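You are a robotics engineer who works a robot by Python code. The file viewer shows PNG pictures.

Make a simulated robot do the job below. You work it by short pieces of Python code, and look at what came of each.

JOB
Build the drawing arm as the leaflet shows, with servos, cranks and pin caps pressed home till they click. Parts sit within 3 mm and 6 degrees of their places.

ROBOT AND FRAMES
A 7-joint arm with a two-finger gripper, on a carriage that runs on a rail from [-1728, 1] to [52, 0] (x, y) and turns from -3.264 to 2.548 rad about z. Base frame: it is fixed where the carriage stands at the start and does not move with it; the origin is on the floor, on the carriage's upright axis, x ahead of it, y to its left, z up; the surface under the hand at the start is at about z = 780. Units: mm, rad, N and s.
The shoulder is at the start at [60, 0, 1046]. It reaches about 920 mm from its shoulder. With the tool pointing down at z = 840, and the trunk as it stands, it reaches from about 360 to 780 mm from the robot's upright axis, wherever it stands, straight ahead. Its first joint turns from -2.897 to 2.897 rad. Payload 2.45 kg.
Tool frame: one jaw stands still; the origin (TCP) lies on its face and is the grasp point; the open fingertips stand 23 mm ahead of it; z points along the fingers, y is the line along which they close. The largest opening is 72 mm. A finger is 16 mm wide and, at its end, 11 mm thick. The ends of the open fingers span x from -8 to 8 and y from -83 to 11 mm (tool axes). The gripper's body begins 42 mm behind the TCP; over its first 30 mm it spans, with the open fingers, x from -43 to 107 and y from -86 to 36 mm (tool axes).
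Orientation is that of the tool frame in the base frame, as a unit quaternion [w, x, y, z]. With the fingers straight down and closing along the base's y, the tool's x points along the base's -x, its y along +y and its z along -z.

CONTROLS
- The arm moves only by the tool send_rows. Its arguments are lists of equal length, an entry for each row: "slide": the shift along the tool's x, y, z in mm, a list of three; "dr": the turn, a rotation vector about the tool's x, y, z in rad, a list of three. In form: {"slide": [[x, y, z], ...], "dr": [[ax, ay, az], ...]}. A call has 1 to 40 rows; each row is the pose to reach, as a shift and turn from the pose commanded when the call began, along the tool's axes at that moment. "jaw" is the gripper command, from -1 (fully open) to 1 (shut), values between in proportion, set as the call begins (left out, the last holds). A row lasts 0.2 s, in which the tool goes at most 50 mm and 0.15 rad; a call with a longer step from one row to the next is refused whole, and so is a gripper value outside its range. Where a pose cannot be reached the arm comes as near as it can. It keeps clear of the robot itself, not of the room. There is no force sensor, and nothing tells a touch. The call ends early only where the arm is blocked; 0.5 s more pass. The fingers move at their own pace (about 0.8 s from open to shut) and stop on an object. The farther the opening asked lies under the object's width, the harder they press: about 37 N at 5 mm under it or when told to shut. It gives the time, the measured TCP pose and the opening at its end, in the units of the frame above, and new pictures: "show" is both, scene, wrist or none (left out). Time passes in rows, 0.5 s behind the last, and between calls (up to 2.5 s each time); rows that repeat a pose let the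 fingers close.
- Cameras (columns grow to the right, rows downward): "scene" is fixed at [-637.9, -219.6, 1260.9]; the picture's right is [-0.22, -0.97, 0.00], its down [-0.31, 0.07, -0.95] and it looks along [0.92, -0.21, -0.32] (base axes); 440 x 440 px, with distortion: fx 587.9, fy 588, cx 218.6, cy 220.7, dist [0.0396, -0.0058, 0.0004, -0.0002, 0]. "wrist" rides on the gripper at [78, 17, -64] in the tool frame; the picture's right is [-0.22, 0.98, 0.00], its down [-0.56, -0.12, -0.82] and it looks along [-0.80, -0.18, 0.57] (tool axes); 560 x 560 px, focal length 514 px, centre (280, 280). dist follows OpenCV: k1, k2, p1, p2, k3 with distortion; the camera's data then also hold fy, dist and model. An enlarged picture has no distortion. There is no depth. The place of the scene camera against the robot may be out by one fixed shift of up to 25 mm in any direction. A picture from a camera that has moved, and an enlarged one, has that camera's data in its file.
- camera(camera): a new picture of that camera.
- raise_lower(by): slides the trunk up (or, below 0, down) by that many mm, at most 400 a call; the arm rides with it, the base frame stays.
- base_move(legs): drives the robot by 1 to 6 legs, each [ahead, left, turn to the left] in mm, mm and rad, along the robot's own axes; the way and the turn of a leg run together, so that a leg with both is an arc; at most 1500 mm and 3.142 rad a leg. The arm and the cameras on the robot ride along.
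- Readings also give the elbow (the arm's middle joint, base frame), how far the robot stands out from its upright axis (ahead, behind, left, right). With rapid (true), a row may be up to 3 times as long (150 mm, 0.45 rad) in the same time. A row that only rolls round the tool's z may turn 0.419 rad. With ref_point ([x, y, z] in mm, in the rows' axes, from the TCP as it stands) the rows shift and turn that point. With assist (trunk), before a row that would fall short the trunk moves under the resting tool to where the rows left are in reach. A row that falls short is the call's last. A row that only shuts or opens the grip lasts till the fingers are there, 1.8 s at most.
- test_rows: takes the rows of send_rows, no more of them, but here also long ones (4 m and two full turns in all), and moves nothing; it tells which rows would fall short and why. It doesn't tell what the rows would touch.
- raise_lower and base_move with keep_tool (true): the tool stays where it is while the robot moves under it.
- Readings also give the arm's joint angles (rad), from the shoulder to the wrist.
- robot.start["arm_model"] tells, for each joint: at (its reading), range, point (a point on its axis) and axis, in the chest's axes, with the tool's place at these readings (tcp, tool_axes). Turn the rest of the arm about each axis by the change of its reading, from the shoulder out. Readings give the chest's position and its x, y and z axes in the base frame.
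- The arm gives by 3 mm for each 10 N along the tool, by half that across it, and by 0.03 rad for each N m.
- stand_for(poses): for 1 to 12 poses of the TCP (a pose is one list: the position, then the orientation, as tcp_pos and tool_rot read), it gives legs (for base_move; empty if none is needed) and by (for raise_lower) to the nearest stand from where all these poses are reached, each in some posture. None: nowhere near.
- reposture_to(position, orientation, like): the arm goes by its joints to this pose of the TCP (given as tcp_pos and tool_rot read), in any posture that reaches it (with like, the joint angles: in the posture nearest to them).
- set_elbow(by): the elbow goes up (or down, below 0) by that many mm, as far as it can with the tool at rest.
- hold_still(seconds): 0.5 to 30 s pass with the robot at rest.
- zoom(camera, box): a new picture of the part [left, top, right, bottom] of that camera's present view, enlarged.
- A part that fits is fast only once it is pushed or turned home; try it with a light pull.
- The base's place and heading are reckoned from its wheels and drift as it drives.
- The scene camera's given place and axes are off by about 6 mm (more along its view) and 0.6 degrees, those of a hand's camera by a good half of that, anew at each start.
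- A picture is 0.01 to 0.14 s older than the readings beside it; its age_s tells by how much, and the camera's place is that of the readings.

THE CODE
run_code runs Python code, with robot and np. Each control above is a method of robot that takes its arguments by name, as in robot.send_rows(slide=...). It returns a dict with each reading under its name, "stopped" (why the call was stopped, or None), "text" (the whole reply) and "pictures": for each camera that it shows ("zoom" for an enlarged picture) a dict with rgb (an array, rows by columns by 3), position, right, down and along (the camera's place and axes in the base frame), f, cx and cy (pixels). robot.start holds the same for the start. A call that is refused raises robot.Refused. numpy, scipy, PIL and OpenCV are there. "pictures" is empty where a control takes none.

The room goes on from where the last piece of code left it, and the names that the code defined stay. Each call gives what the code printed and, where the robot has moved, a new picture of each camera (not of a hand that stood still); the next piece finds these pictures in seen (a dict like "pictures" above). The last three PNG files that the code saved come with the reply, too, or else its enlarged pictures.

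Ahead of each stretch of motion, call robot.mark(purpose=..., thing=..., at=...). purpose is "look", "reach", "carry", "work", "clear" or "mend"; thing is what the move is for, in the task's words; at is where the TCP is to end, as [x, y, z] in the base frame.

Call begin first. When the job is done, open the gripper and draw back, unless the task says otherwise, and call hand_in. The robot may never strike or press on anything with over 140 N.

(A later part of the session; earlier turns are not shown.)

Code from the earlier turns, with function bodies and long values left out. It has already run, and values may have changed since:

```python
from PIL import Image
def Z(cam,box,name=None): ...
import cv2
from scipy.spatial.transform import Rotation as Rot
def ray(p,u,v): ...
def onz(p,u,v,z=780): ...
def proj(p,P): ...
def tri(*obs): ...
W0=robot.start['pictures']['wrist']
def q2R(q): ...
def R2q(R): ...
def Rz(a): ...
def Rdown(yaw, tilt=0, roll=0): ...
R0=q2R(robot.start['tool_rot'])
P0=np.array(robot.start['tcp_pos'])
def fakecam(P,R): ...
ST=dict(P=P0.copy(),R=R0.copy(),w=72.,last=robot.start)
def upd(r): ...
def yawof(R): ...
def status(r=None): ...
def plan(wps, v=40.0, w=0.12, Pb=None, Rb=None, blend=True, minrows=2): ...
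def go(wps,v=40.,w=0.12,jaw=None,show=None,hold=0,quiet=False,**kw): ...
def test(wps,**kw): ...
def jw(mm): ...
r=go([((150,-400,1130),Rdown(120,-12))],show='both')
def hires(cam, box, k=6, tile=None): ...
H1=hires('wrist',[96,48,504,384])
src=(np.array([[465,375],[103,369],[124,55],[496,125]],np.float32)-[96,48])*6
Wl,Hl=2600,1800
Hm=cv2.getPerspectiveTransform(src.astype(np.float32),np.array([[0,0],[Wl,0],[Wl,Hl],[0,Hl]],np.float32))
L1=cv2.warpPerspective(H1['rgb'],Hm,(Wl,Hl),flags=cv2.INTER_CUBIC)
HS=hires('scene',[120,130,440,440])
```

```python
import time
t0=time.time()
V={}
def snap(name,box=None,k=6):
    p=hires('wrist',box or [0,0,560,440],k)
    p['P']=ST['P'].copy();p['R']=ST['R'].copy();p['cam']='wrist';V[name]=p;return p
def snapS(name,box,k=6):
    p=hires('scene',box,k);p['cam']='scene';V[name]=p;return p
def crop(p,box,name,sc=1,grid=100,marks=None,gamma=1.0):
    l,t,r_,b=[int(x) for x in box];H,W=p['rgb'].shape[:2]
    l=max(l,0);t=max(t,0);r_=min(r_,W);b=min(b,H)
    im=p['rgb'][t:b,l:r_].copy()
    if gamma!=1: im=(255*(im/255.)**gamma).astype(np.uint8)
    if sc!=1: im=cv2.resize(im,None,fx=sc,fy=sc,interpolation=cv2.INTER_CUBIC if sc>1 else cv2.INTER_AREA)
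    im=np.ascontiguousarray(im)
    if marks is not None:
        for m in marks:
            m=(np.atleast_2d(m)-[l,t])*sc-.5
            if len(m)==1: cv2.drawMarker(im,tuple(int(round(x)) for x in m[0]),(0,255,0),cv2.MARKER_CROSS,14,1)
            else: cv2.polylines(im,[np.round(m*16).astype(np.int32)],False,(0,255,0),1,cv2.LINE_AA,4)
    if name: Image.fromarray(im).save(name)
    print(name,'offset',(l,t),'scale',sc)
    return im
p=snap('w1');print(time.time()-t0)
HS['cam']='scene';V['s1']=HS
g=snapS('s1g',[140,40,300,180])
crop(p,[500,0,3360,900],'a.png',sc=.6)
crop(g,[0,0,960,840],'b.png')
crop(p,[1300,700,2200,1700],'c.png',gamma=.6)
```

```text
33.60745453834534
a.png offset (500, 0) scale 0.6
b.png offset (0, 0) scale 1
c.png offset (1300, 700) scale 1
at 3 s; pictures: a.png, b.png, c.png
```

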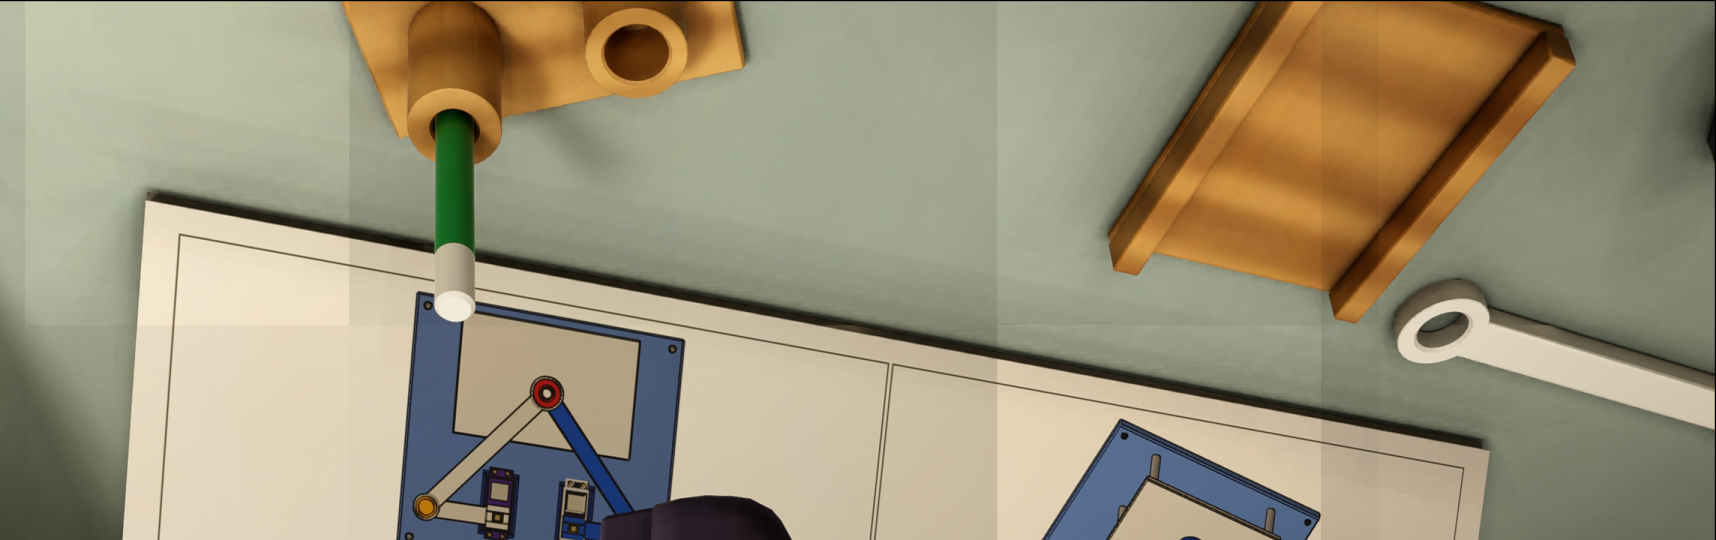

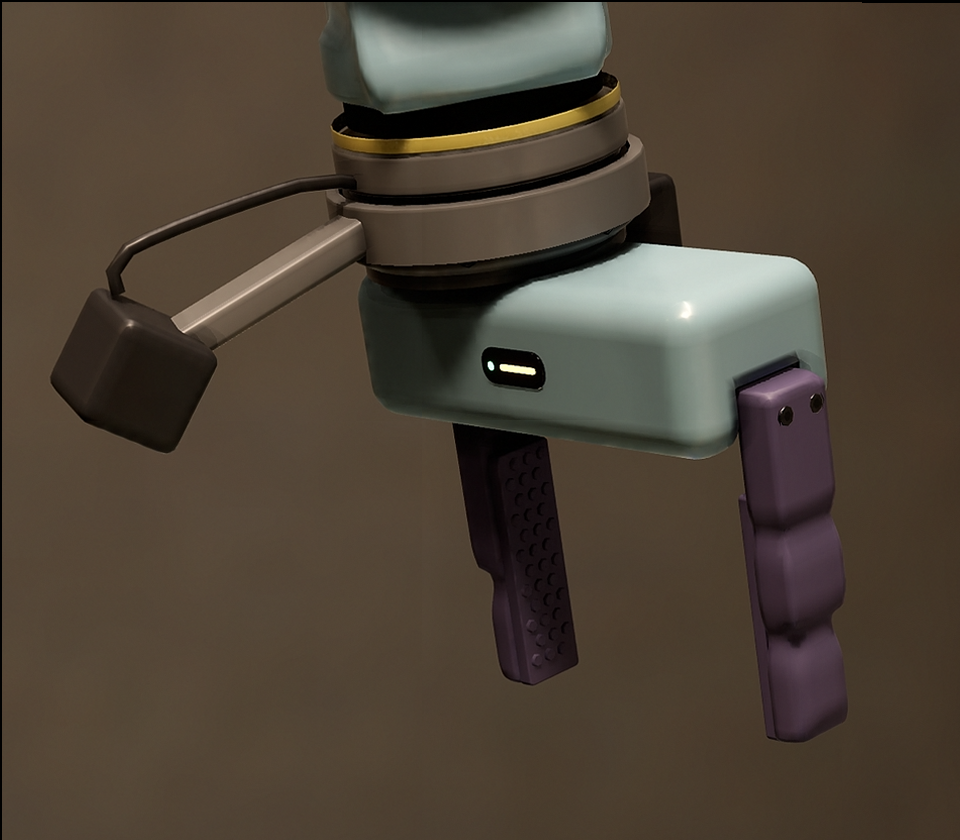

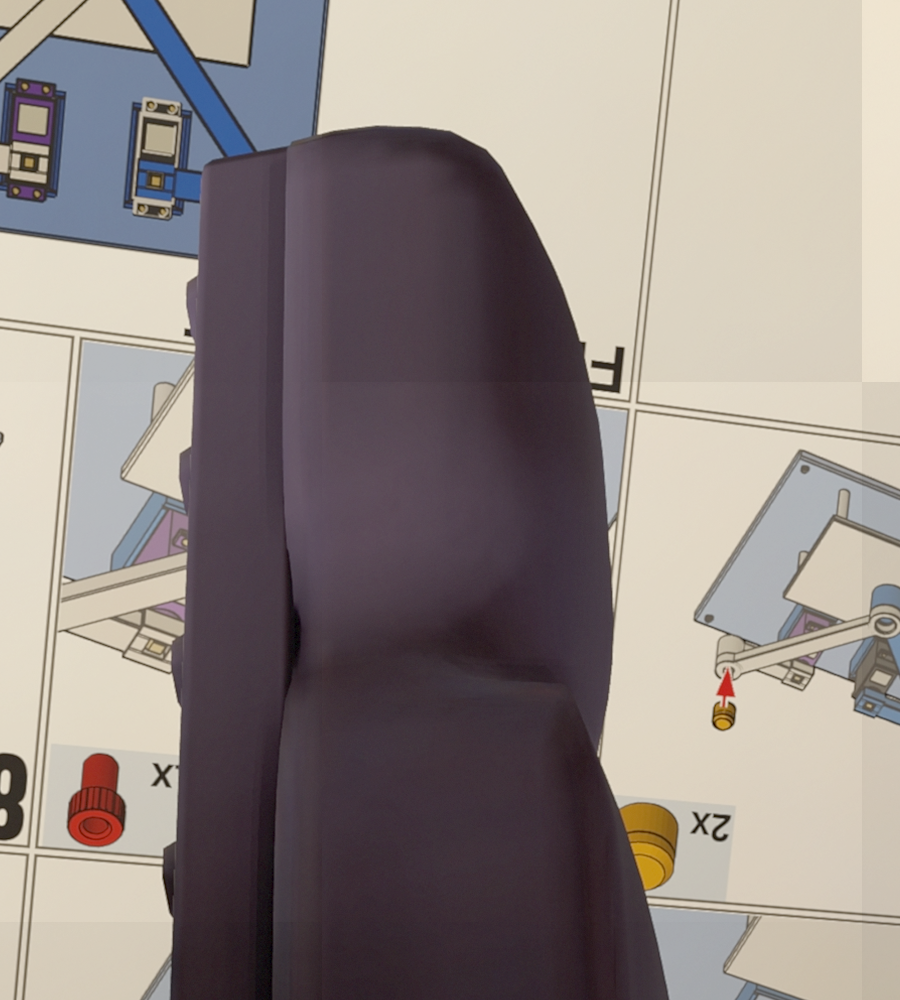

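```python
from scipy.optimize import least_squares
# exact nominal hand-eye from the two pictures
V['w0']=dict(W0);V['w0'].update(P=P0.copy(),R=R0.copy(),cam='wrist')
def camR(p): return np.stack([p['right'],p['down'],p['along']],1)
def orth(M):
    U,_,Vt=np.linalg.svd(M);return U@Vt
for n in ('w0','w1'):
    p=V[n];print(p['R'].T@(p['position']-p['P']),Rot.from_matrix(orth(p['R'].T@camR(p))).as_rotvec()*1000)
CAMR=orth(np.mean([V[n]['R'].T@camR(V[n]) for n in ('w0','w1')],0));CAMt=np.mean([V[n]['R'].T@(V[n]['position']-V[n]['P']) for n in ('w0','w1')],0)
OBS=[]  # (view, point, u, v, sigma_px)
def ob(view,d,off=(0,0),sc=1,s=2.):
    global OBS
    for k,(u,v) in d.items():
        OBS=[o for o in OBS if not(o[0]==view and o[1]==k)]
        OBS.append((view,k,off[0]+u/sc,off[1]+v/sc,s))
ob('s1',dict(lfTL=(458,53),lfBL=(38,757),lfBR=(638,1311),lfiBL=(55,748),lfiBR=(628,1272),pentop=(309,943),tube=(167,1106),lfred=(491,1037),lfyel=(611,977)),(1100,0))
ob('s1',dict(wring=(1077,209),scrNL=(324,594),scrNR=(908,532),scrFR=(736,277),scrFL=(236,321),papNL=(303,446),papNR=(613,416),papFR=(515,234),papFL=(240,257),bpin=(358,713),wpin=(577,746),pshaft=(135,85),bboss=(315,72)),(0,600))
ob('w1',dict(lfBR=(146,200),lfBL=(1489,451),lfiBR=(180,234),lfiBL=(1464,468),pentop=(454,307),tube=(636,53),lfred=(546,393),lfyel=(426,507),wring=(1441,329)),(500,0),.6,3)
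ob('w1',dict(lfTL=(465,375)),(0,0),1/6,6)
ob('w0',dict(scrNL=(395,17),papNL=(412,112),papNR=(196,134),papFR=(220,277),papFL=(406,259),pshaft=(430,378),bboss=(293,394)),(300,280),560/180,.6)
ob('w0',dict(bpin=(402,249),wpin=(253,212)),(320,180),3.5,.6)
ob('w0',dict(pentop=(457,226),tube=(523,152),lfBR=(302,43),lfBL=(543,350),lfred=(358,192),lfyel=(297,216)),(0,240),560/240,.8)
TOOLOBS=[('s1g','w1',(8,0,23),532,684,5),('s1g','w1',(-8,0,23),578,662,5),('s1g','w1',(8,-72,23),768,738,6),('w1','w1',(8,0,23),1505,863,25)]
CAL=dict(s=np.zeros(6),w=np.zeros(6),v={})
def Ex(r): return Rot.from_rotvec(r).as_matrix()
def toolpose(p,dv=None):
    # tool pose from the picture's camera data (finer than the rounded readings)
    R=orth(camR(p))@CAMR.T;P=np.array(p['position'])-R@CAMt
    if dv is not None: R=R@Ex(dv[3:]*1e-3);P=P+dv[:3]
    return P,R
def cal(p,C=None,name=None):
    if isinstance(p,str): name=p;p=V[p]
    C=C or CAL;q={k:p[k] for k in p if k in('f','cx','cy','rgb','dist','fy')}
    if p['cam']=='scene':
        M=orth(camR(p))@Ex(C['s'][3:]*1e-3);q['position']=np.array(p['position'])+C['s'][:3]
    else:
        P,R=toolpose(p,C['v'].get(name));M=R@CAMR@Ex(C['w'][3:]*1e-3);q['position']=P+R@(CAMt+C['w'][:3]);q['P']=P;q['R']=R
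    q.update(right=M[:,0],down=M[:,1],along=M[:,2]);return q
PT={}
CONS=[]
def BA(verbose=True,sp=.35,sr=1.5):
    names=sorted({o[1] for o in OBS});names=[n for n in names if sum(o[1]==n for o in OBS)>1]
    wv=sorted({o[0] for o in OBS if V[o[0]]['cam']=='wrist'}|{o[1] for o in TOOLOBS})
    allv=sorted({o[0] for o in OBS}|{o[0] for o in TOOLOBS}|set(wv))
    X0=[tri(*[(cal(o[0]),o[2],o[3]) for o in OBS if o[1]==n])[0] for n in names]
    x0=np.concatenate([CAL['s'],CAL['w']]+[CAL['v'].get(n,np.zeros(6)) for n in wv]+X0)
    use=[o for o in OBS if o[1] in names]
    byv={v:[o for o in use if o[0]==v] for v in allv}
    def un(x):
        C=dict(s=x[:6],w=x[6:12],v={n:x[12+6*i:18+6*i] for i,n in enumerate(wv)})
        return C,dict(zip(names,x[12+6*len(wv):].reshape(-1,3)))
    def res(x,lab=False):
        C,X=un(x);cams={v:cal(v,C) for v in allv};out=[];L=[]
        for v,os_ in byv.items():
            if not os_: continue
            e=(proj(cams[v],np.array([X[o[1]] for o in os_]))-np.array([o[2:4] for o in os_]))
            out.append((e/np.array([o[4] for o in os_])[:,None]).ravel())
            if lab:L+=[(v,o[1],ee,o[4]) for o,ee in zip(os_,e)]
        for v,tv,pt,u,vv,s in TOOLOBS:
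            e=proj(cams[v],cams[tv]['P']+cams[tv]['R']@np.array(pt))-[u,vv];out.append(e/s)
            if lab:L.append((v,str(pt),e,s))
        for c in CONS: out.append(np.atleast_1d(c(X)))
        out+= [C['s'][:3]/15,C['s'][3:]/10,C['w'][:3]/3,C['w'][3:]/5]
        for n in wv: out+=[C['v'][n][:3]/sp,C['v'][n][3:]/sr]
        return L if lab else np.concatenate(out)
    sol=least_squares(res,x0,loss='soft_l1',f_scale=2.)
    C,X=un(sol.x);CAL.update(C);PT.update(X)
    cov=np.linalg.inv(sol.jac.T@sol.jac);sd=np.sqrt(np.diag(cov))
    print('cost',sol.cost,'n',len(sol.fun)-len(x0));print('scene',C['s'],'sd',sd[:6]);print('wrist',C['w'],'sd',sd[6:12])
    if verbose:
        for n in wv: print(n,C['v'][n])
        for i,n in enumerate(names): print(n,X[n],sd[12+6*len(wv)+3*i:][:3])
    for v,k,e,s in res(sol.x,True):
        if np.linalg.norm(e)>2.2*s: print('  big',v,k,e)
BA()
```

```text
[ 77.06  17.45 -64.65] [-683.17 -852.35 1633.05]
[ 77.39  17.02 -64.12] [-681.77 -849.91 1634.05]
cost 11.826841417029641 n 39
scene [ 8.72 14.36  6.12 18.01 -1.95 -5.43] sd [3.42 4.08 2.9  3.34 4.58 3.35]
wrist [ 0.39  3.52  1.12  1.52 10.4   1.99] sd [1.26 1.   1.47 2.78 3.21 3.81]
w0 [ 0.    0.05 -0.01 -0.58  0.39 -0.18]
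w1 [-0.01 -0.06  0.    0.06 -0.42 -0.29]
bboss [ 658.87 -386.66  799.24] [13.85  3.26  6.11]
bpin [ 162.92 -324.5   804.74] [5.81 1.45 4.37]
lfBL [ 535.94 -680.54  786.81] [4.35 3.61 3.67]
lfBR [ 117.64 -688.74  786.2 ] [1.54 1.75 2.55]
lfTL [ 540.19 -829.86 1046.99] [4.42 4.52 2.37]
lfiBL [ 526.45 -683.23  793.55] [4.31 3.67 3.65]
lfiBR [ 126.69 -690.69  792.89] [1.54 1.84 2.57]
lfred [ 226.36 -700.83  814.51] [1.67 2.09 2.5 ]
lfyel [ 196.34 -719.2   845.27] [1.55 2.02 2.33]
papFL [ 418.96 -327.33  825.42] [9.1  2.13 4.76]
papFR [ 425.8  -418.85  822.57] [9.41 2.68 4.91]
papNL [ 278.7  -327.56  824.45] [7.16 1.7  4.38]
papNR [ 280.51 -418.65  823.45] [7.46 2.24 4.56]
pentop [ 184.85 -619.31  870.44] [1.32 1.55 1.92]
pshaft [ 582.3  -310.06  826.5 ] [11.8   2.63  5.29]
scrNL [ 256.31 -329.41  789.37] [6.81 1.7  4.67]
tube [ 223.38 -598.58  804.04] [1.57 1.71 2.3 ]
wpin [ 122.91 -372.91  812.23] [5.32 1.48 4.26]
wring [ 480.2  -635.24  791.08] [3.68 3.1  3.4 ]
at 3 s; pictures: none, as the robot has not moved
```

```python
cS=cal('s1')
def fake(P,R):
    M=R@CAMR@Ex(CAL['w'][3:]*1e-3)
    return dict(position=np.array(P)+R@(CAMt+CAL['w'][:3]),right=M[:,0],down=M[:,1],along=M[:,2],f=513.6,cx=280,cy=280)
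G=dict(sockB=onz(cS,690,600+322,803),sockP=onz(cS,738,600+400,803),black=onz(cS,823,600+100,826),purple=PT['pshaft'],bboss=PT['bboss'],bsm=onz(cS,645,600+125,790),wring=PT['wring'],wsm=onz(cS,982,600+85,791),papFR=PT['papFR'],papNR=PT['papNR'],scrFR=onz(cS,736,877,789),scrNR=onz(cS,908,1132,789))
for k in G: print(k,G[k])
for P,yw,tl in [((290,-420,1000),135,15),((290,-410,980),140,10),((300,-420,970),145,10),((300,-430,960),140,12)]:
    c=fake(P,Rdown(yw,tl));print(P,yw,tl,{k:proj(c,G[k]).round().astype(int).tolist() for k in G})
```

```text
sockB [ 387.08 -468.7   803.  ]
sockP [ 326.84 -468.67  803.  ]
black [ 517.4 -550.8  826. ]
purple [ 582.3  -310.06  826.5 ]
bboss [ 658.87 -386.66  799.24]
bsm [ 598.62 -504.69  790.  ]
wring [ 480.2  -635.24  791.08]
wsm [ 611.78 -644.31  791.  ]
papFR [ 425.8  -418.85  822.57]
papNR [ 280.51 -418.65  823.45]
scrFR [ 451.26 -501.41  789.  ]
scrNR [ 258.   -501.95  789.  ]
(290, -420, 1000) 135 15 {'sockB': [378, 182], 'sockP': [296, 128], 'black': [444, 366], 'purple': [872, 172], 'bboss': [758, 291], 'bsm': [552, 341], 'wring': [334, 370], 'wsm': [438, 428], 'papFR': [496, 169], 'papNR': [273, 5], 'scrFR': [416, 252], 'scrNR': [166, 99]}
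(290, -410, 980) 140 10 {'sockB': [350, 185], 'sockP': [268, 126], 'black': [403, 365], 'purple': [823, 211], 'bboss': [703, 307], 'bsm': [507, 341], 'wring': [294, 359], 'wsm': [392, 415], 'papFR': [470, 184], 'papNR': [249, 0], 'scrFR': [383, 253], 'scrNR': [130, 83]}
(300, -420, 970) 145 10 {'sockB': [335, 179], 'sockP': [254, 108], 'black': [375, 370], 'purple': [801, 239], 'bboss': [673, 328], 'bsm': [480, 351], 'wring': [263, 358], 'wsm': [359, 420], 'papFR': [460, 186], 'papNR': [244, -35], 'scrFR': [363, 253], 'scrNR': [106, 50]}
(300, -430, 960) 140 12 {'sockB': [366, 185], 'sockP': [277, 117], 'black': [421, 385], 'purple': [899, 214], 'bboss': [750, 323], 'bsm': [533, 360], 'wring': [301, 377], 'wsm': [406, 438], 'papFR': [502, 182], 'papNR': [258, -34], 'scrFR': [400, 262], 'scrNR': [124, 70]}
at 3 s; pictures: none, as the robot has not moved
```

```python
for P,yw,tl in [((310,-450,950),140,3),((300,-455,950),135,3),((320,-450,940),135,5),((300,-465,960),140,8),((325,-450,945),130,5)]:
    c=fake(P,Rdown(yw,tl));print(P,yw,tl,{k:proj(c,G[k]).round().astype(int).tolist() for k in G})
```

```text
(310, -450, 950) 140 3 {'sockB': [377, 103], 'sockP': [275, 23], 'black': [427, 317], 'purple': [966, 125], 'bboss': [772, 245], 'bsm': [541, 286], 'wring': [301, 310], 'wsm': [406, 366], 'papFR': [532, 98], 'papNR': [252, -183], 'scrFR': [409, 188], 'scrNR': [91, -33]}
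(300, -455, 950) 135 3 {'sockB': [413, 97], 'sockP': [307, 26], 'black': [474, 310], 'purple': [1071, 71], 'bboss': [848, 214], 'bsm': [593, 272], 'wring': [344, 309], 'wsm': [454, 360], 'papFR': [576, 79], 'papNR': [278, -175], 'scrFR': [450, 180], 'scrNR': [125, -14]}
(320, -450, 940) 135 5 {'sockB': [377, 108], 'sockP': [261, 34], 'black': [452, 330], 'purple': [1064, 82], 'bboss': [838, 233], 'bsm': [577, 292], 'wring': [321, 329], 'wsm': [438, 382], 'papFR': [542, 89], 'papNR': [209, -180], 'scrFR': [422, 195], 'scrNR': [74, -7]}
(300, -465, 960) 140 8 {'sockB': [415, 113], 'sockP': [321, 33], 'black': [457, 333], 'purple': [999, 136], 'bboss': [805, 264], 'bsm': [570, 307], 'wring': [327, 329], 'wsm': [431, 391], 'papFR': [569, 105], 'papNR': [318, -167], 'scrFR': [441, 202], 'scrNR': [149, -20]}
(325, -450, 945) 130 5 {'sockB': [377, 89], 'sockP': [255, 23], 'black': [475, 311], 'purple': [1137, -4], 'bboss': [891, 185], 'bsm': [607, 266], 'wring': [344, 318], 'wsm': [469, 368], 'papFR': [545, 54], 'papNR': [180, -188], 'scrFR': [434, 175], 'scrNR': [73, 0]}
at 3 s; pictures: none, as the robot has not moved
```

```python
robot.mark(purpose='reach',thing='black servo',at=[305,-445,955])
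r=go([((305,-445,955),Rdown(135,6))],jaw=jw(40))
p=snap('w2');g=snapS('s2g',[170,140,300,260])
crop(p,[1200,0,3360,1300],'a.png',sc=.75);crop(p,[1700,1300,3360,2640],'b.png');crop(g,[0,0,780,720],'c.png',gamma=.7)
```

```text
8 rows t 5.0 P [304.1, -445.4, 953.4] yaw 135.0 z [-0.076, 0.072, -0.994] w 40.0 q [1.293, 0.675, 0.342, 1.738, -0.588, 1.033, -0.29] stop None
a.png offset (1200, 0) scale 0.75
b.png offset (1700, 1300) scale 1
c.png offset (0, 0) scale 1
at 5 s; pictures: scene, wrist, a.png, b.png, c.png
```

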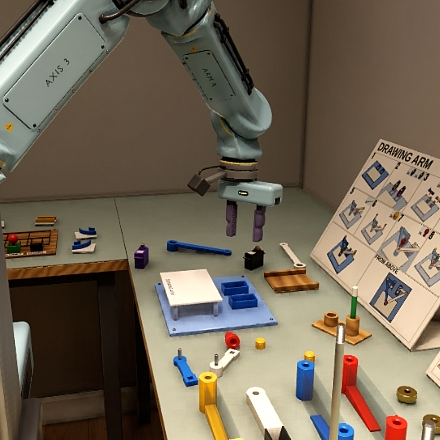

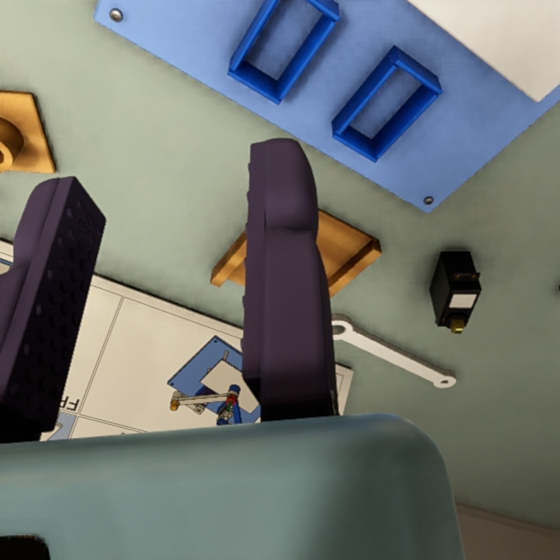

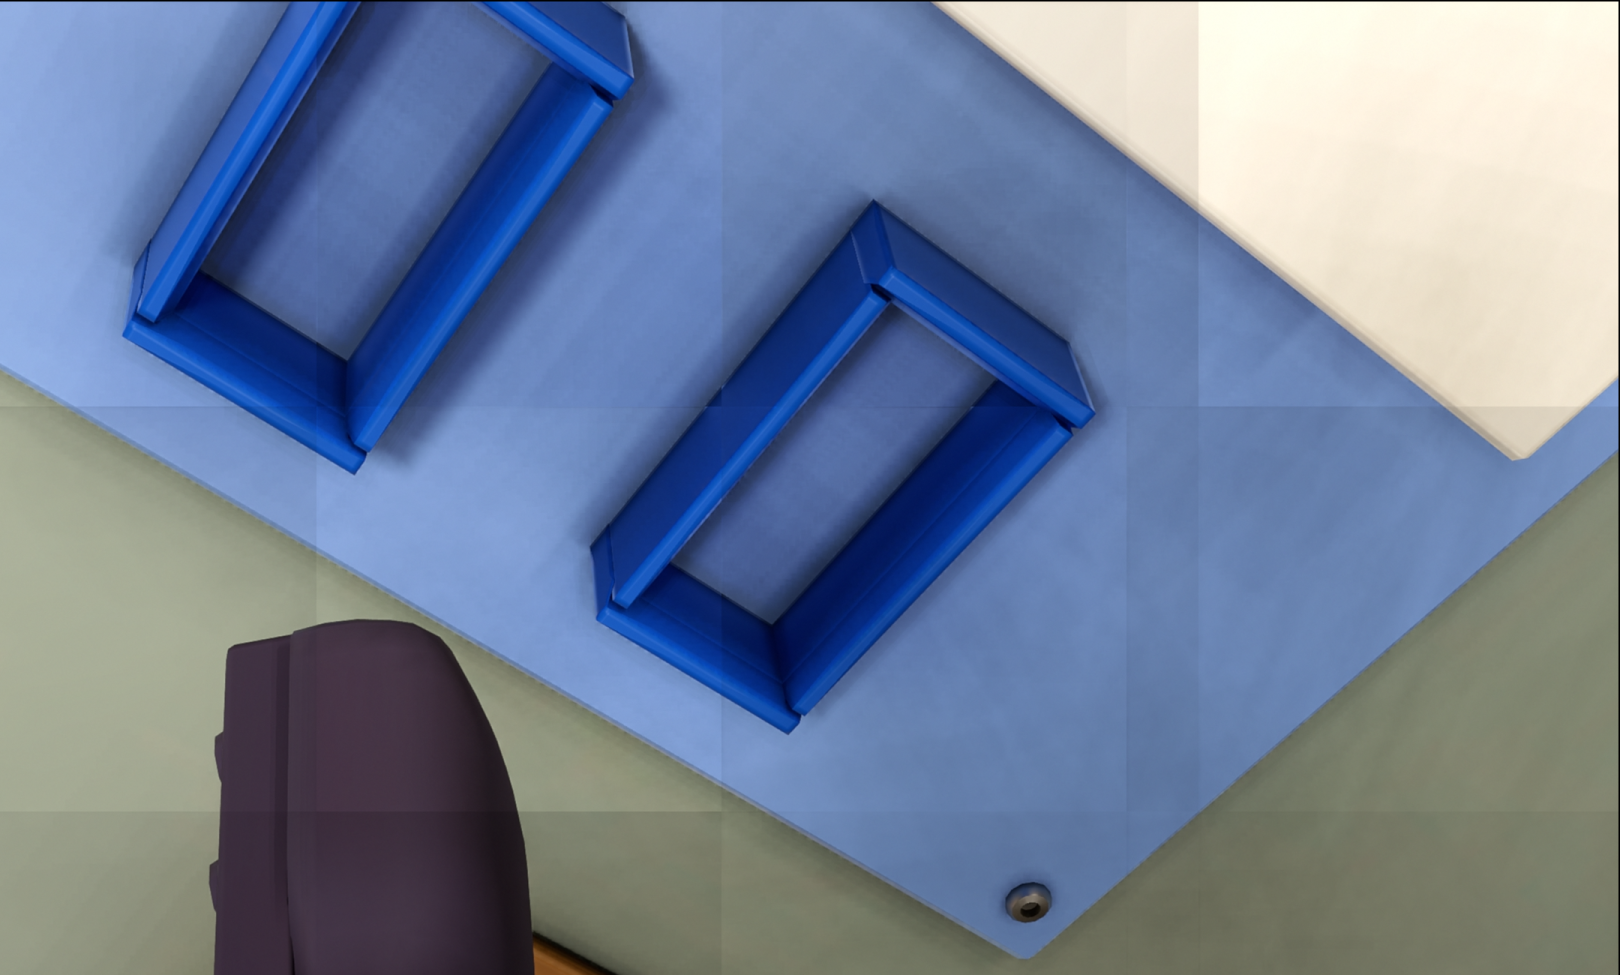

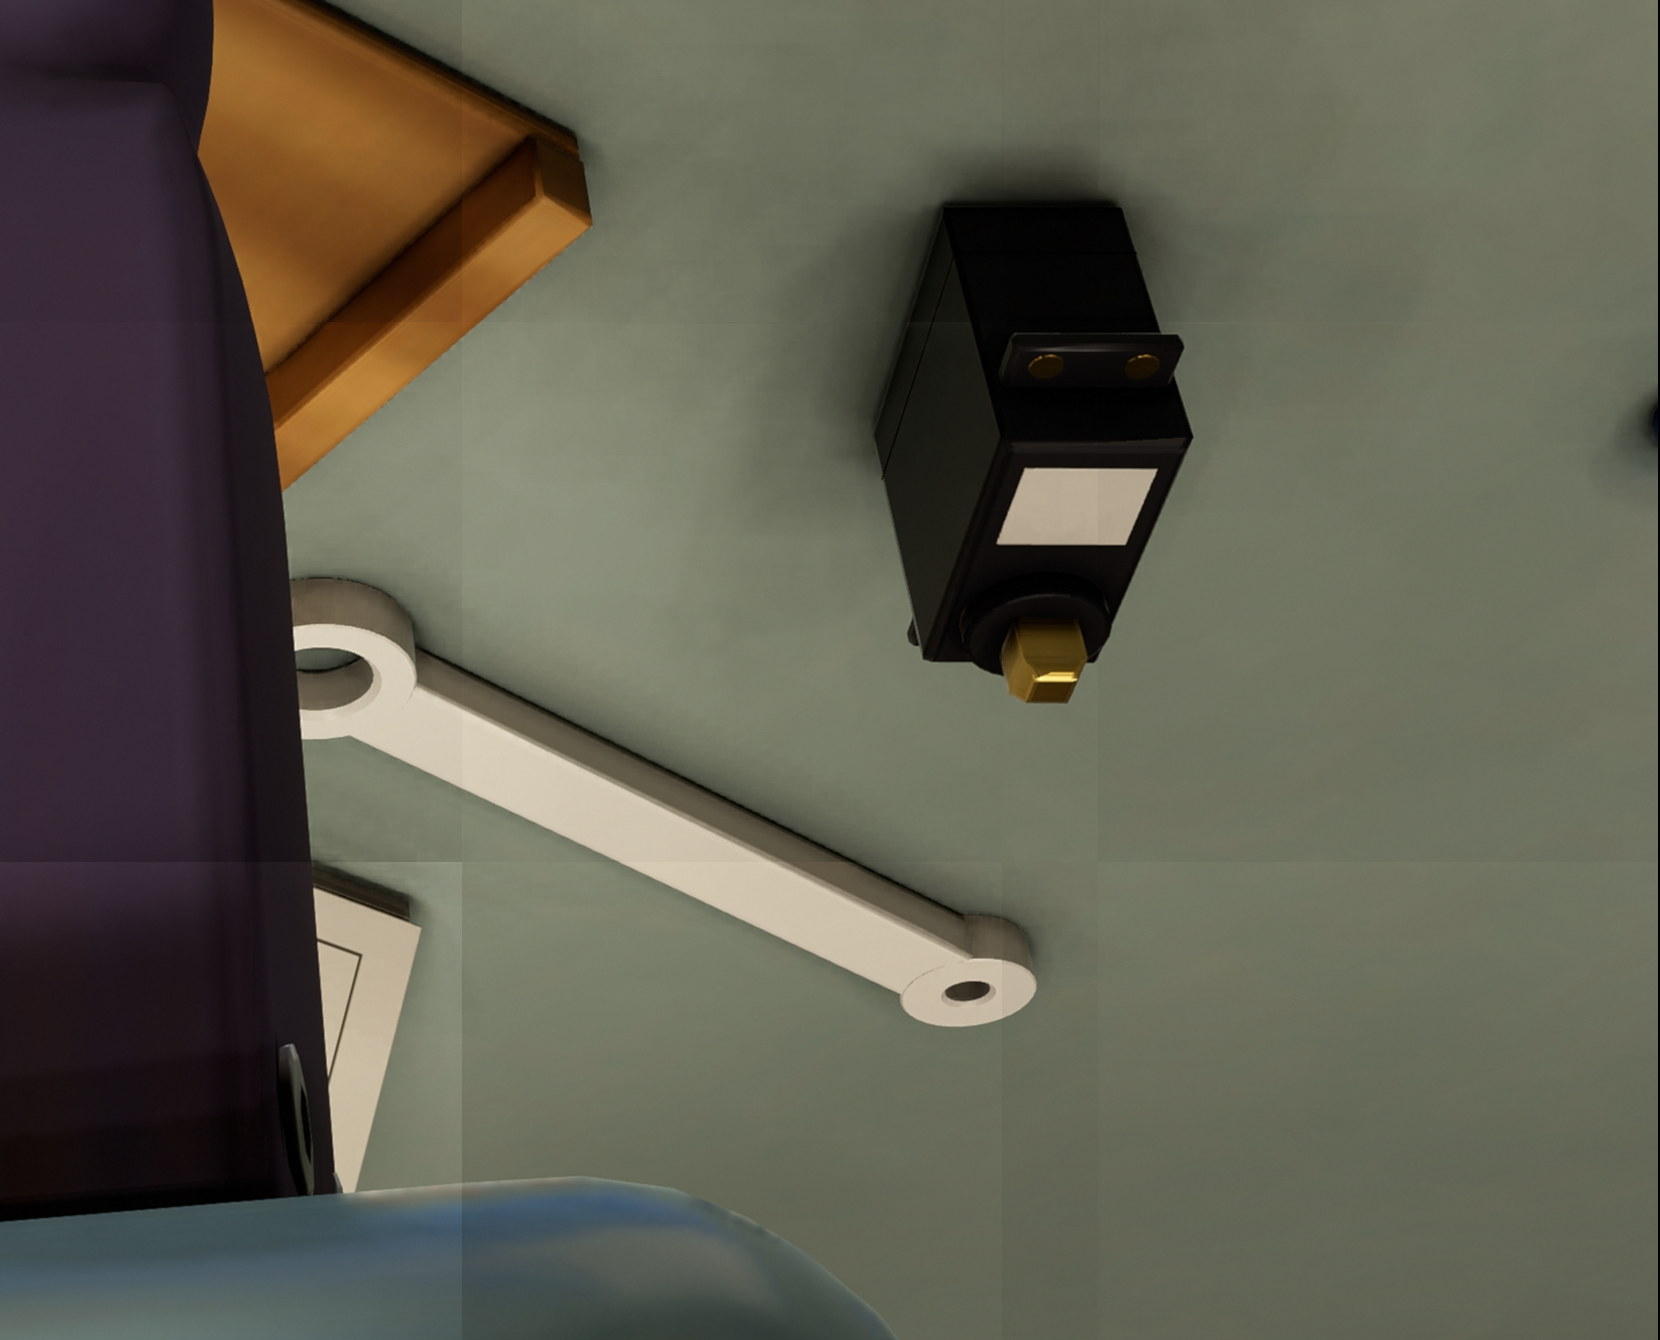

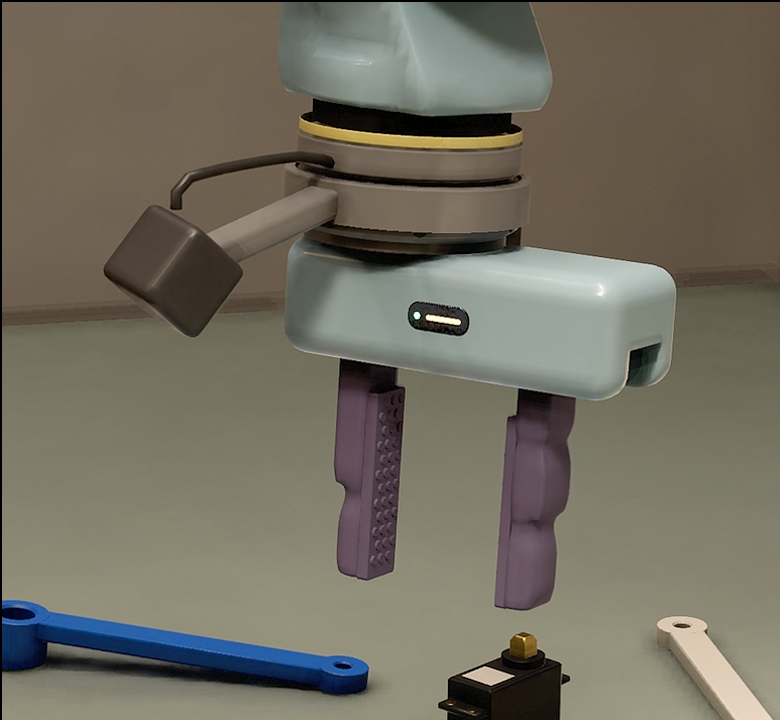

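```python
crop(V['s1'],[560,840,980,1200],'a.png',sc=3,gamma=.7);crop(V['s1'],[700,660,1150,880],'b.png',sc=3,gamma=.55);crop(V['w2'],[0,0,2000,2640],'c.png',sc=.6,gamma=.7)
```

```text
a.png offset (560, 840) scale 3
b.png offset (700, 660) scale 3
c.png offset (0, 0) scale 0.6
at 5 s; pictures: a.png, b.png, c.png
```

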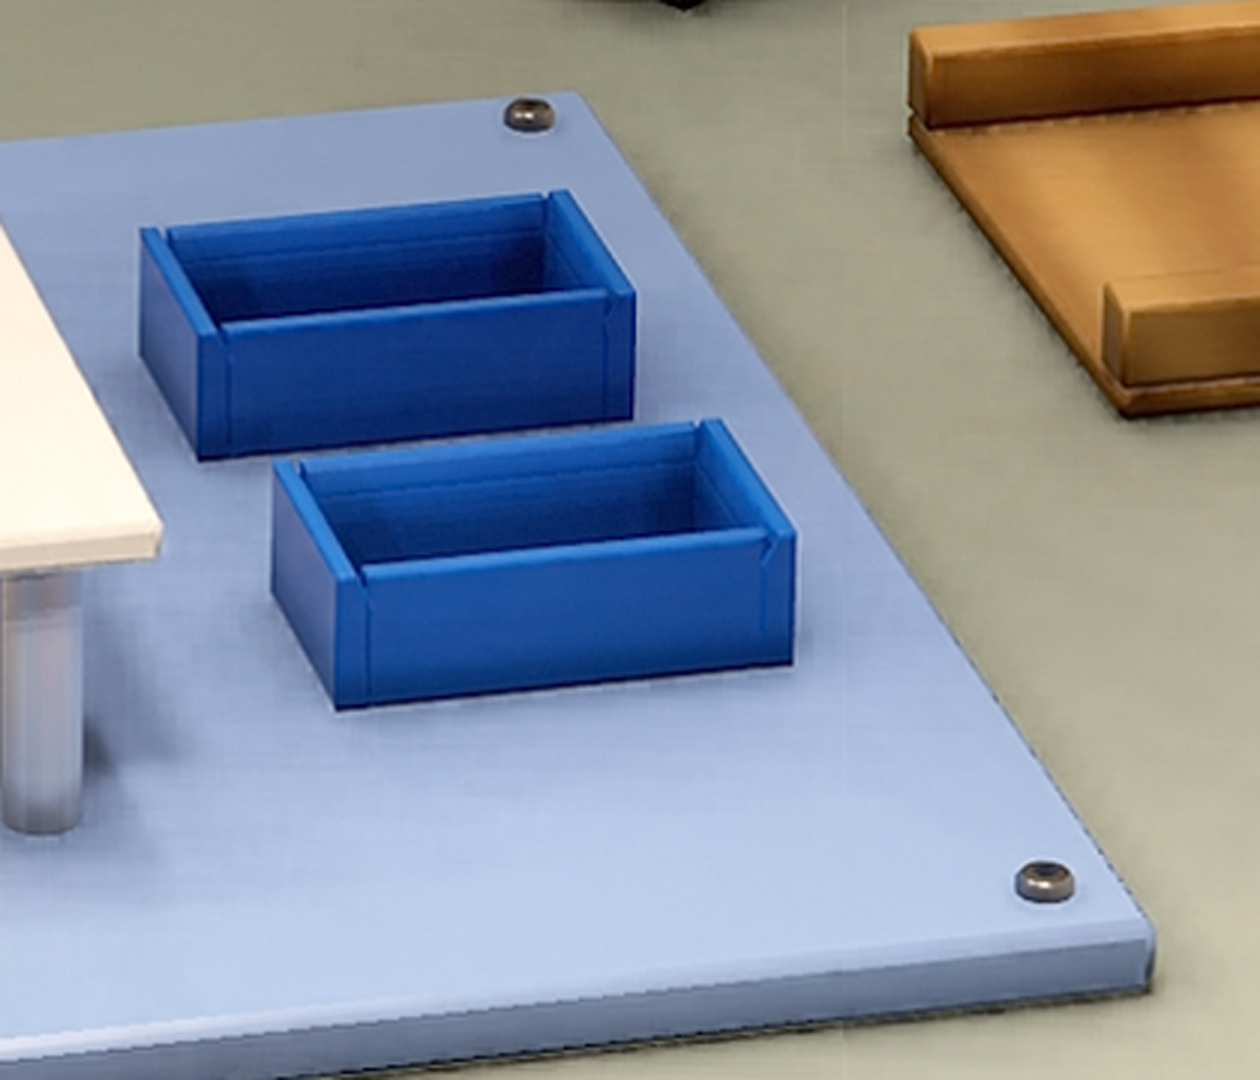

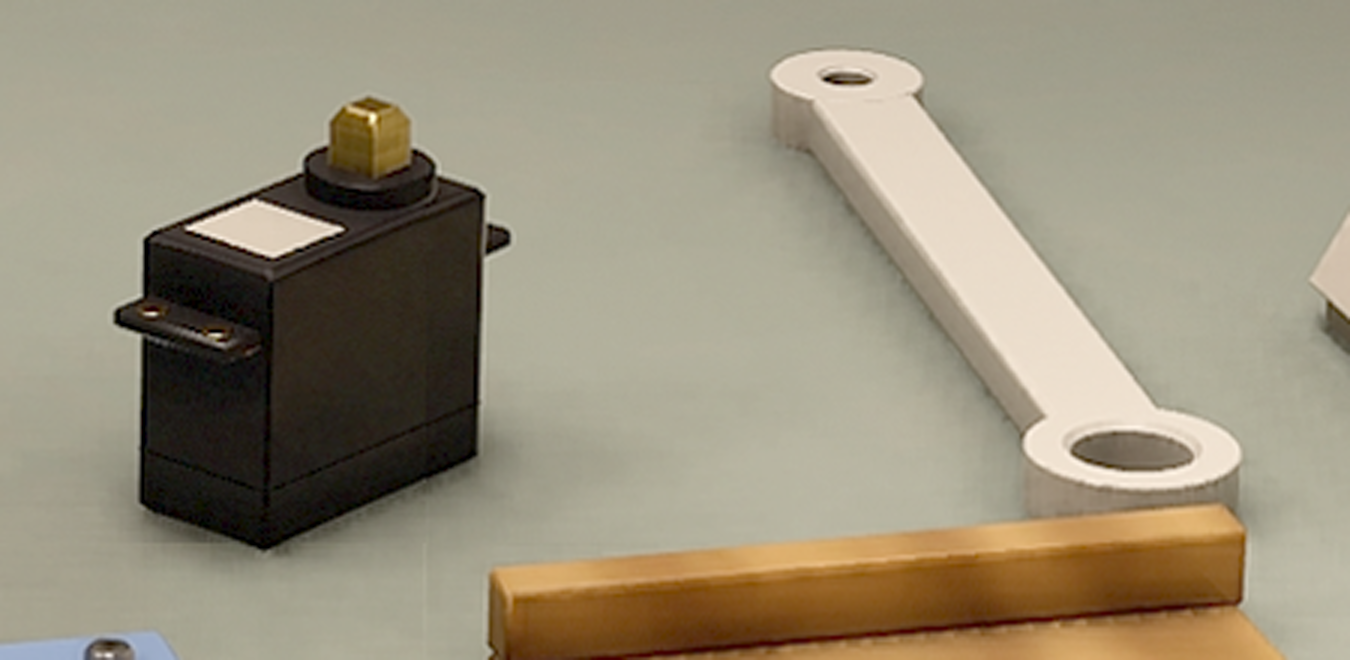

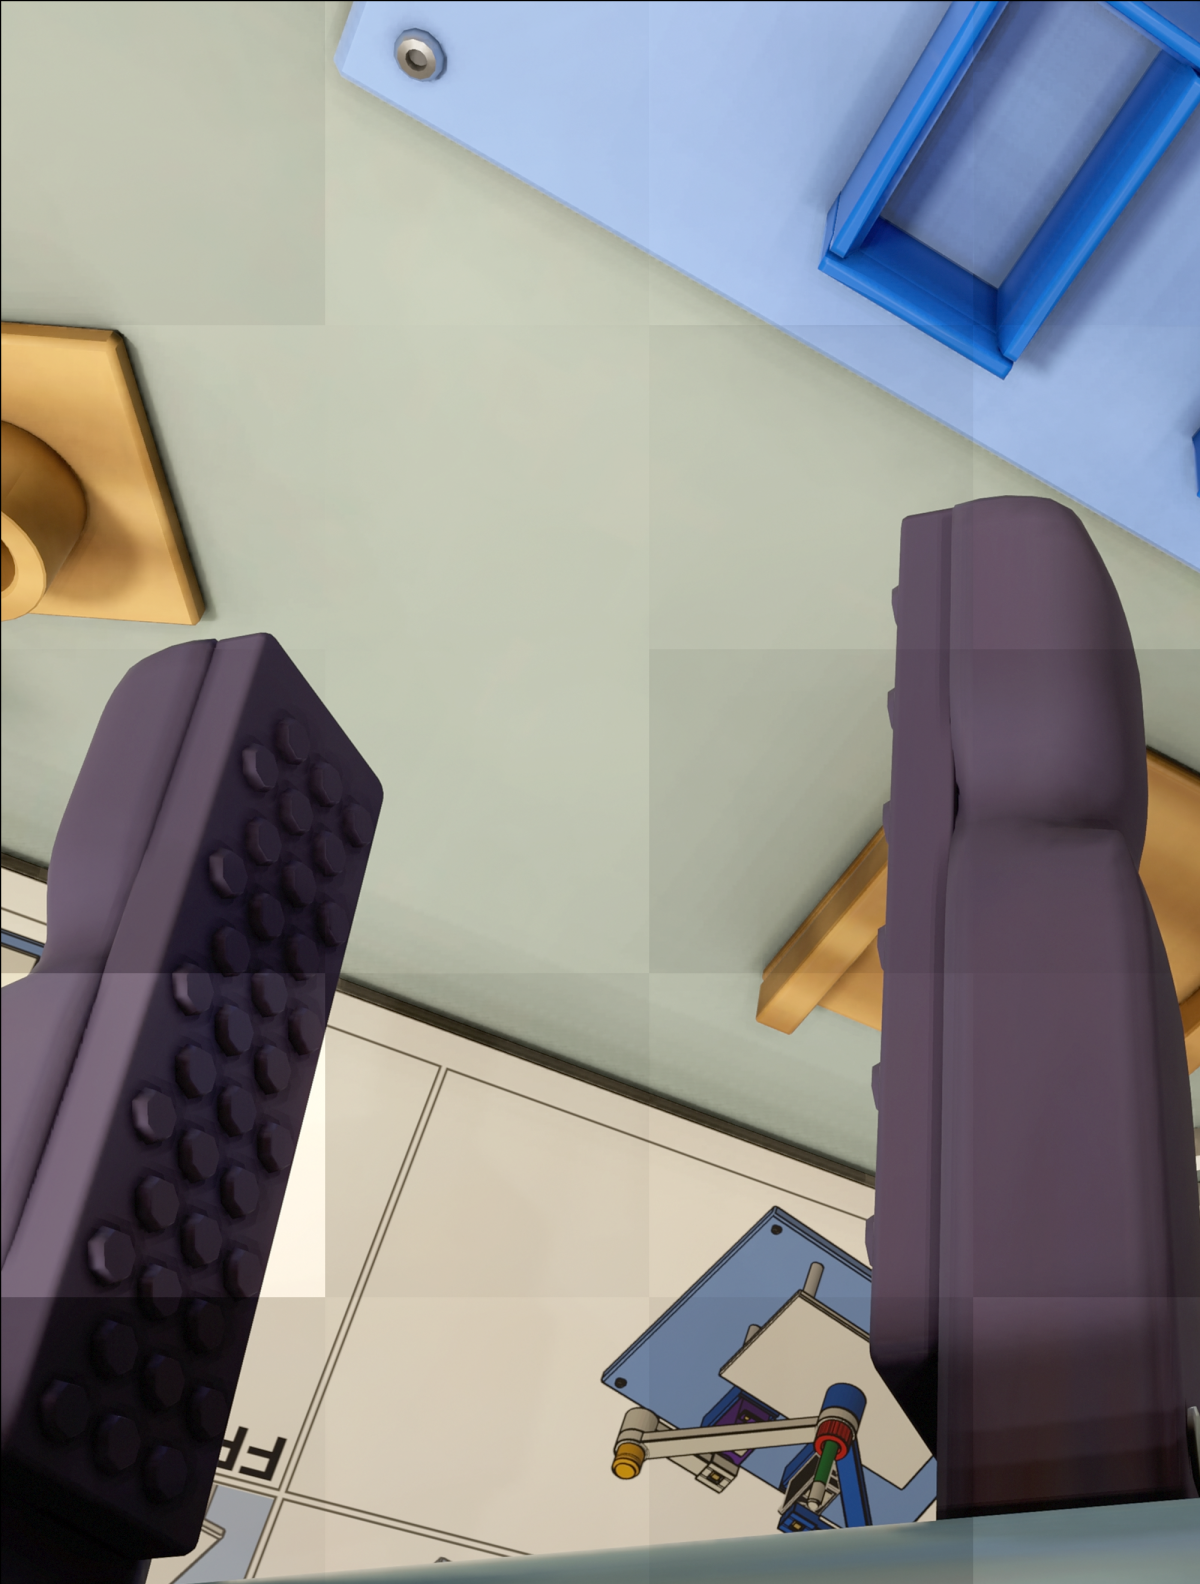

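```python
ob('s1',dict(BtFL=(140,229),BtFR=(567,190),BtNR=(635,291),BtNL=(200,335),BbNL=(198,461),BbNR=(633,418),BbFL=(140,357),PtFL=(273,463),PtFR=(719,419),PtNR=(795,529),PtNL=(337,580),PbNL=(336,711),PbNR=(793,664),PbFL=(272,591),scrFR=(530,108),scrNR=(1046,872)),(560,840),3,1.2)
ob('w2',dict(BbNL=(874,199),BtNL=(892,269),BtFL=(1096,412),BbFL=(1070,343),BtNR=(597,618),BbNR=(590,547),BtFR=(789,735),PtFL=(634,78),PbFL=(627,17),PtFR=(356,474),PtNR=(122,334),scrFR=(1031,908),papFR=(1520,461)),(1200,0),.75,4)
ob('w2',dict(scrNR=(416,59),lfm=(444,1067.5),lfs=(777,1229)),(0,0),.6,3)
ob('w1',dict(lfm=(891,364),lfs=(1124,435),trFL=(1576,65)),(500,0),.6,3)
ob('s1',dict(kl1=(185,227),kl2=(254,199),kl3=(345,230),kl4=(275,257),kshaft=(372,104),kb1=(140,503),kb2=(264,549),kb3=(477,455),kd1=(152,312),kd2=(217,331),wsm=(847,76),wring=(1133,448),trFL=(490,571)),(700,660),3,1.)
ob('w2',dict(kl1=(1158,469),kl2=(1126,544),kl3=(996,544),kl4=(1025,468),kshaft=(1051,692),kb1=(1121,207),kb2=(943,207),kb3=(874,436),kd1=(1143,365),kd2=(1045,365),wsm=(968,993),lfBL=(421,928),lfiBL=(361,955),trFL=(592,224)),(1700,1300),1,2.5)
TOOLOBS=[('s1g','w1',(8,0.3,23),532,684,3),('s1g','w1',(-8,0.3,23),578,662,3),('s1g','w1',(8,-72.3,23),768,738,4),('w2','w2',(8,0.3,23),1503,860,14),
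 ('w2','w2',(8,-40.3,23),268/.6,630/.6,14),('w2','w2',(-8,-40.3,23),385/.6,790/.6,14),('s2g','w2',(8,.3,23),370,579,3),('s2g','w2',(-8,.3,23),394,571,3),('s2g','w2',(8,-40.3,23),495,606,3)]
def level(names,s=.3): return lambda X:(np.array([X[n][2] for n in names])-np.mean([X[n][2] for n in names]))/s
CONS=[level(['scrFR','scrNR','scrNL']),level(['papFL','papFR','papNL','papNR'],.4),level(['BtFL','BtFR','BtNR','BtNL','PtFL','PtFR','PtNR']),level(['wsm','wring']),level(['lfiBL','lfiBR','lfm'])]
BA()
```

```text
cost 19.239850973539802 n 103
scene [10.77 16.33  6.6  17.05  1.15 -5.64] sd [1.99 2.15 1.49 1.49 2.32 2.25]
wrist [0.69 4.69 0.65 1.2  8.22 2.06] sd [0.55 0.5  0.62 1.72 1.86 2.36]
w0 [ 0.02  0.08 -0.03 -0.61  0.98 -0.03]
w1 [-0.06 -0.23  0.04  0.68 -1.22  0.51]
w2 [ 0.03  0.14 -0.01 -0.54  0.15 -0.97]
BbFL [ 395.25 -444.29  788.63] [0.96 0.8  1.01]
BbNL [ 367.03 -444.08  789.24] [0.83 0.75 0.95]
BbNR [ 366.93 -491.77  789.64] [0.85 0.79 0.96]
BtFL [ 394.72 -444.    803.99] [0.86 0.76 0.82]
BtFR [ 395.01 -491.86  804.02] [0.86 0.8  0.82]
BtNL [ 367.03 -444.22  803.94] [0.78 0.73 0.81]
BtNR [ 367.03 -491.66  804.1 ] [0.77 0.76 0.81]
PbFL [ 335.28 -444.17  789.04] [0.74 0.71 0.89]
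PtFL [ 334.86 -444.    803.9 ] [0.7  0.69 0.8 ]
PtFR [ 335.16 -491.74  803.97] [0.69 0.72 0.8 ]
PtNR [ 307.19 -491.68  804.13] [0.65 0.68 0.79]
bboss [ 653.82 -387.95  800.68] [10.07  1.57  3.92]
bpin [ 161.53 -324.87  805.82] [3.24 0.75 2.21]
kb1 [ 507.05 -521.9   782.84] [1.55 1.11 1.25]
kb2 [ 490.63 -532.86  782.77] [1.41 1.09 1.21]
kb3 [ 513.07 -565.93  782.97] [1.56 1.22 1.26]
kd1 [ 501.09 -521.29  809.74] [1.53 1.1  1.19]
kd2 [ 492.   -526.67  810.35] [1.44 1.08 1.15]
kl1 [ 506.62 -526.56  817.92] [1.6  1.14 1.19]
kl2 [ 513.58 -537.09  818.09] [1.64 1.18 1.2 ]
kl3 [ 502.41 -545.22  817.71] [1.51 1.15 1.16]
kl4 [ 495.13 -534.38  817.79] [1.47 1.11 1.15]
kshaft [ 515.02 -551.9   828.51] [1.63 1.22 1.17]
lfBL [ 536.47 -682.5   786.53] [1.72 1.62 1.46]
lfBR [ 117.08 -688.97  786.6 ] [0.86 0.98 1.18]
lfTL [ 540.39 -831.59 1046.85] [3.25 2.59 1.37]
lfiBL [ 526.75 -685.09  793.22] [1.51 1.49 1.15]
lfiBR [ 126.17 -690.94  793.24] [0.85 1.01 1.12]
lfm [ 326.45 -687.99  793.22] [0.86 1.23 1.16]
lfred [ 225.98 -701.49  814.7 ] [0.97 1.05 1.18]
lfs [ 404.75 -691.7   800.06] [1.61 2.71 2.28]
lfyel [ 195.87 -719.71  845.56] [0.94 1.04 1.12]
papFL [ 418.72 -328.42  825.32] [2.91 0.96 1.33]
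papFR [ 419.41 -419.44  825.26] [1.23 0.82 1.23]
papNL [ 277.12 -328.21  825.29] [2.34 0.78 1.32]
papNR [ 277.06 -418.78  825.26] [2.36 0.9  1.33]
pentop [ 184.69 -619.76  870.56] [0.75 0.82 0.92]
pshaft [ 578.05 -311.49  827.73] [7.8  1.19 3.11]
scrFR [ 446.92 -501.89  790.95] [1.12 0.93 0.9 ]
scrNL [ 253.81 -329.98  790.91] [1.67 0.78 0.92]
scrNR [ 255.33 -502.02  790.9 ] [0.63 0.65 0.82]
trFL [ 450.21 -547.99  795.17] [1.11 1.   1.07]
tube [ 223.3  -599.18  804.02] [0.83 0.87 1.08]
wpin [ 121.69 -373.06  813.27] [3.13 0.78 2.24]
wring [ 481.3  -637.6   790.24] [1.63 1.32 1.32]
wsm [ 611.58 -646.28  790.26] [2.12 1.65 1.35]
at 5 s; pictures: none, as the robot has not moved
```

```python
def u2(a): a=np.radians(a);return np.array([np.cos(a),np.sin(a),0])
kc=np.array([510.06,-543.9,0]);ky=124.
Rk=Rdown(ky);Pk=kc+11.3*Rk[:,1]+[0,0,826]
print(Pk)
robot.mark(purpose='reach',thing='black servo',at=Pk.tolist())
r=go([(Pk+[-25,12,62],Rk),(Pk+[0,0,38],Rk)])
p=snap('w3');g=snapS('s3g',[210,190,310,290])
crop(p,[0,0,3360,2640],'a.png',sc=.5,gamma=.7);crop(g,[0,0,600,600],'b.png',sc=2,gamma=.7)
```

```text
[ 519.43 -537.58  826.  ]
8 rows t 7.0 P [519.4, -536.6, 862.3] yaw 124.3 z [-0.001, 0.003, -1.0] w 40.0 q [0.935, 1.243, 0.222, 0.759, -0.618, 1.37, -0.187] stop None
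a.png offset (0, 0) scale 0.5
b.png offset (0, 0) scale 2
at 7 s; pictures: scene, wrist, a.png, b.png
```

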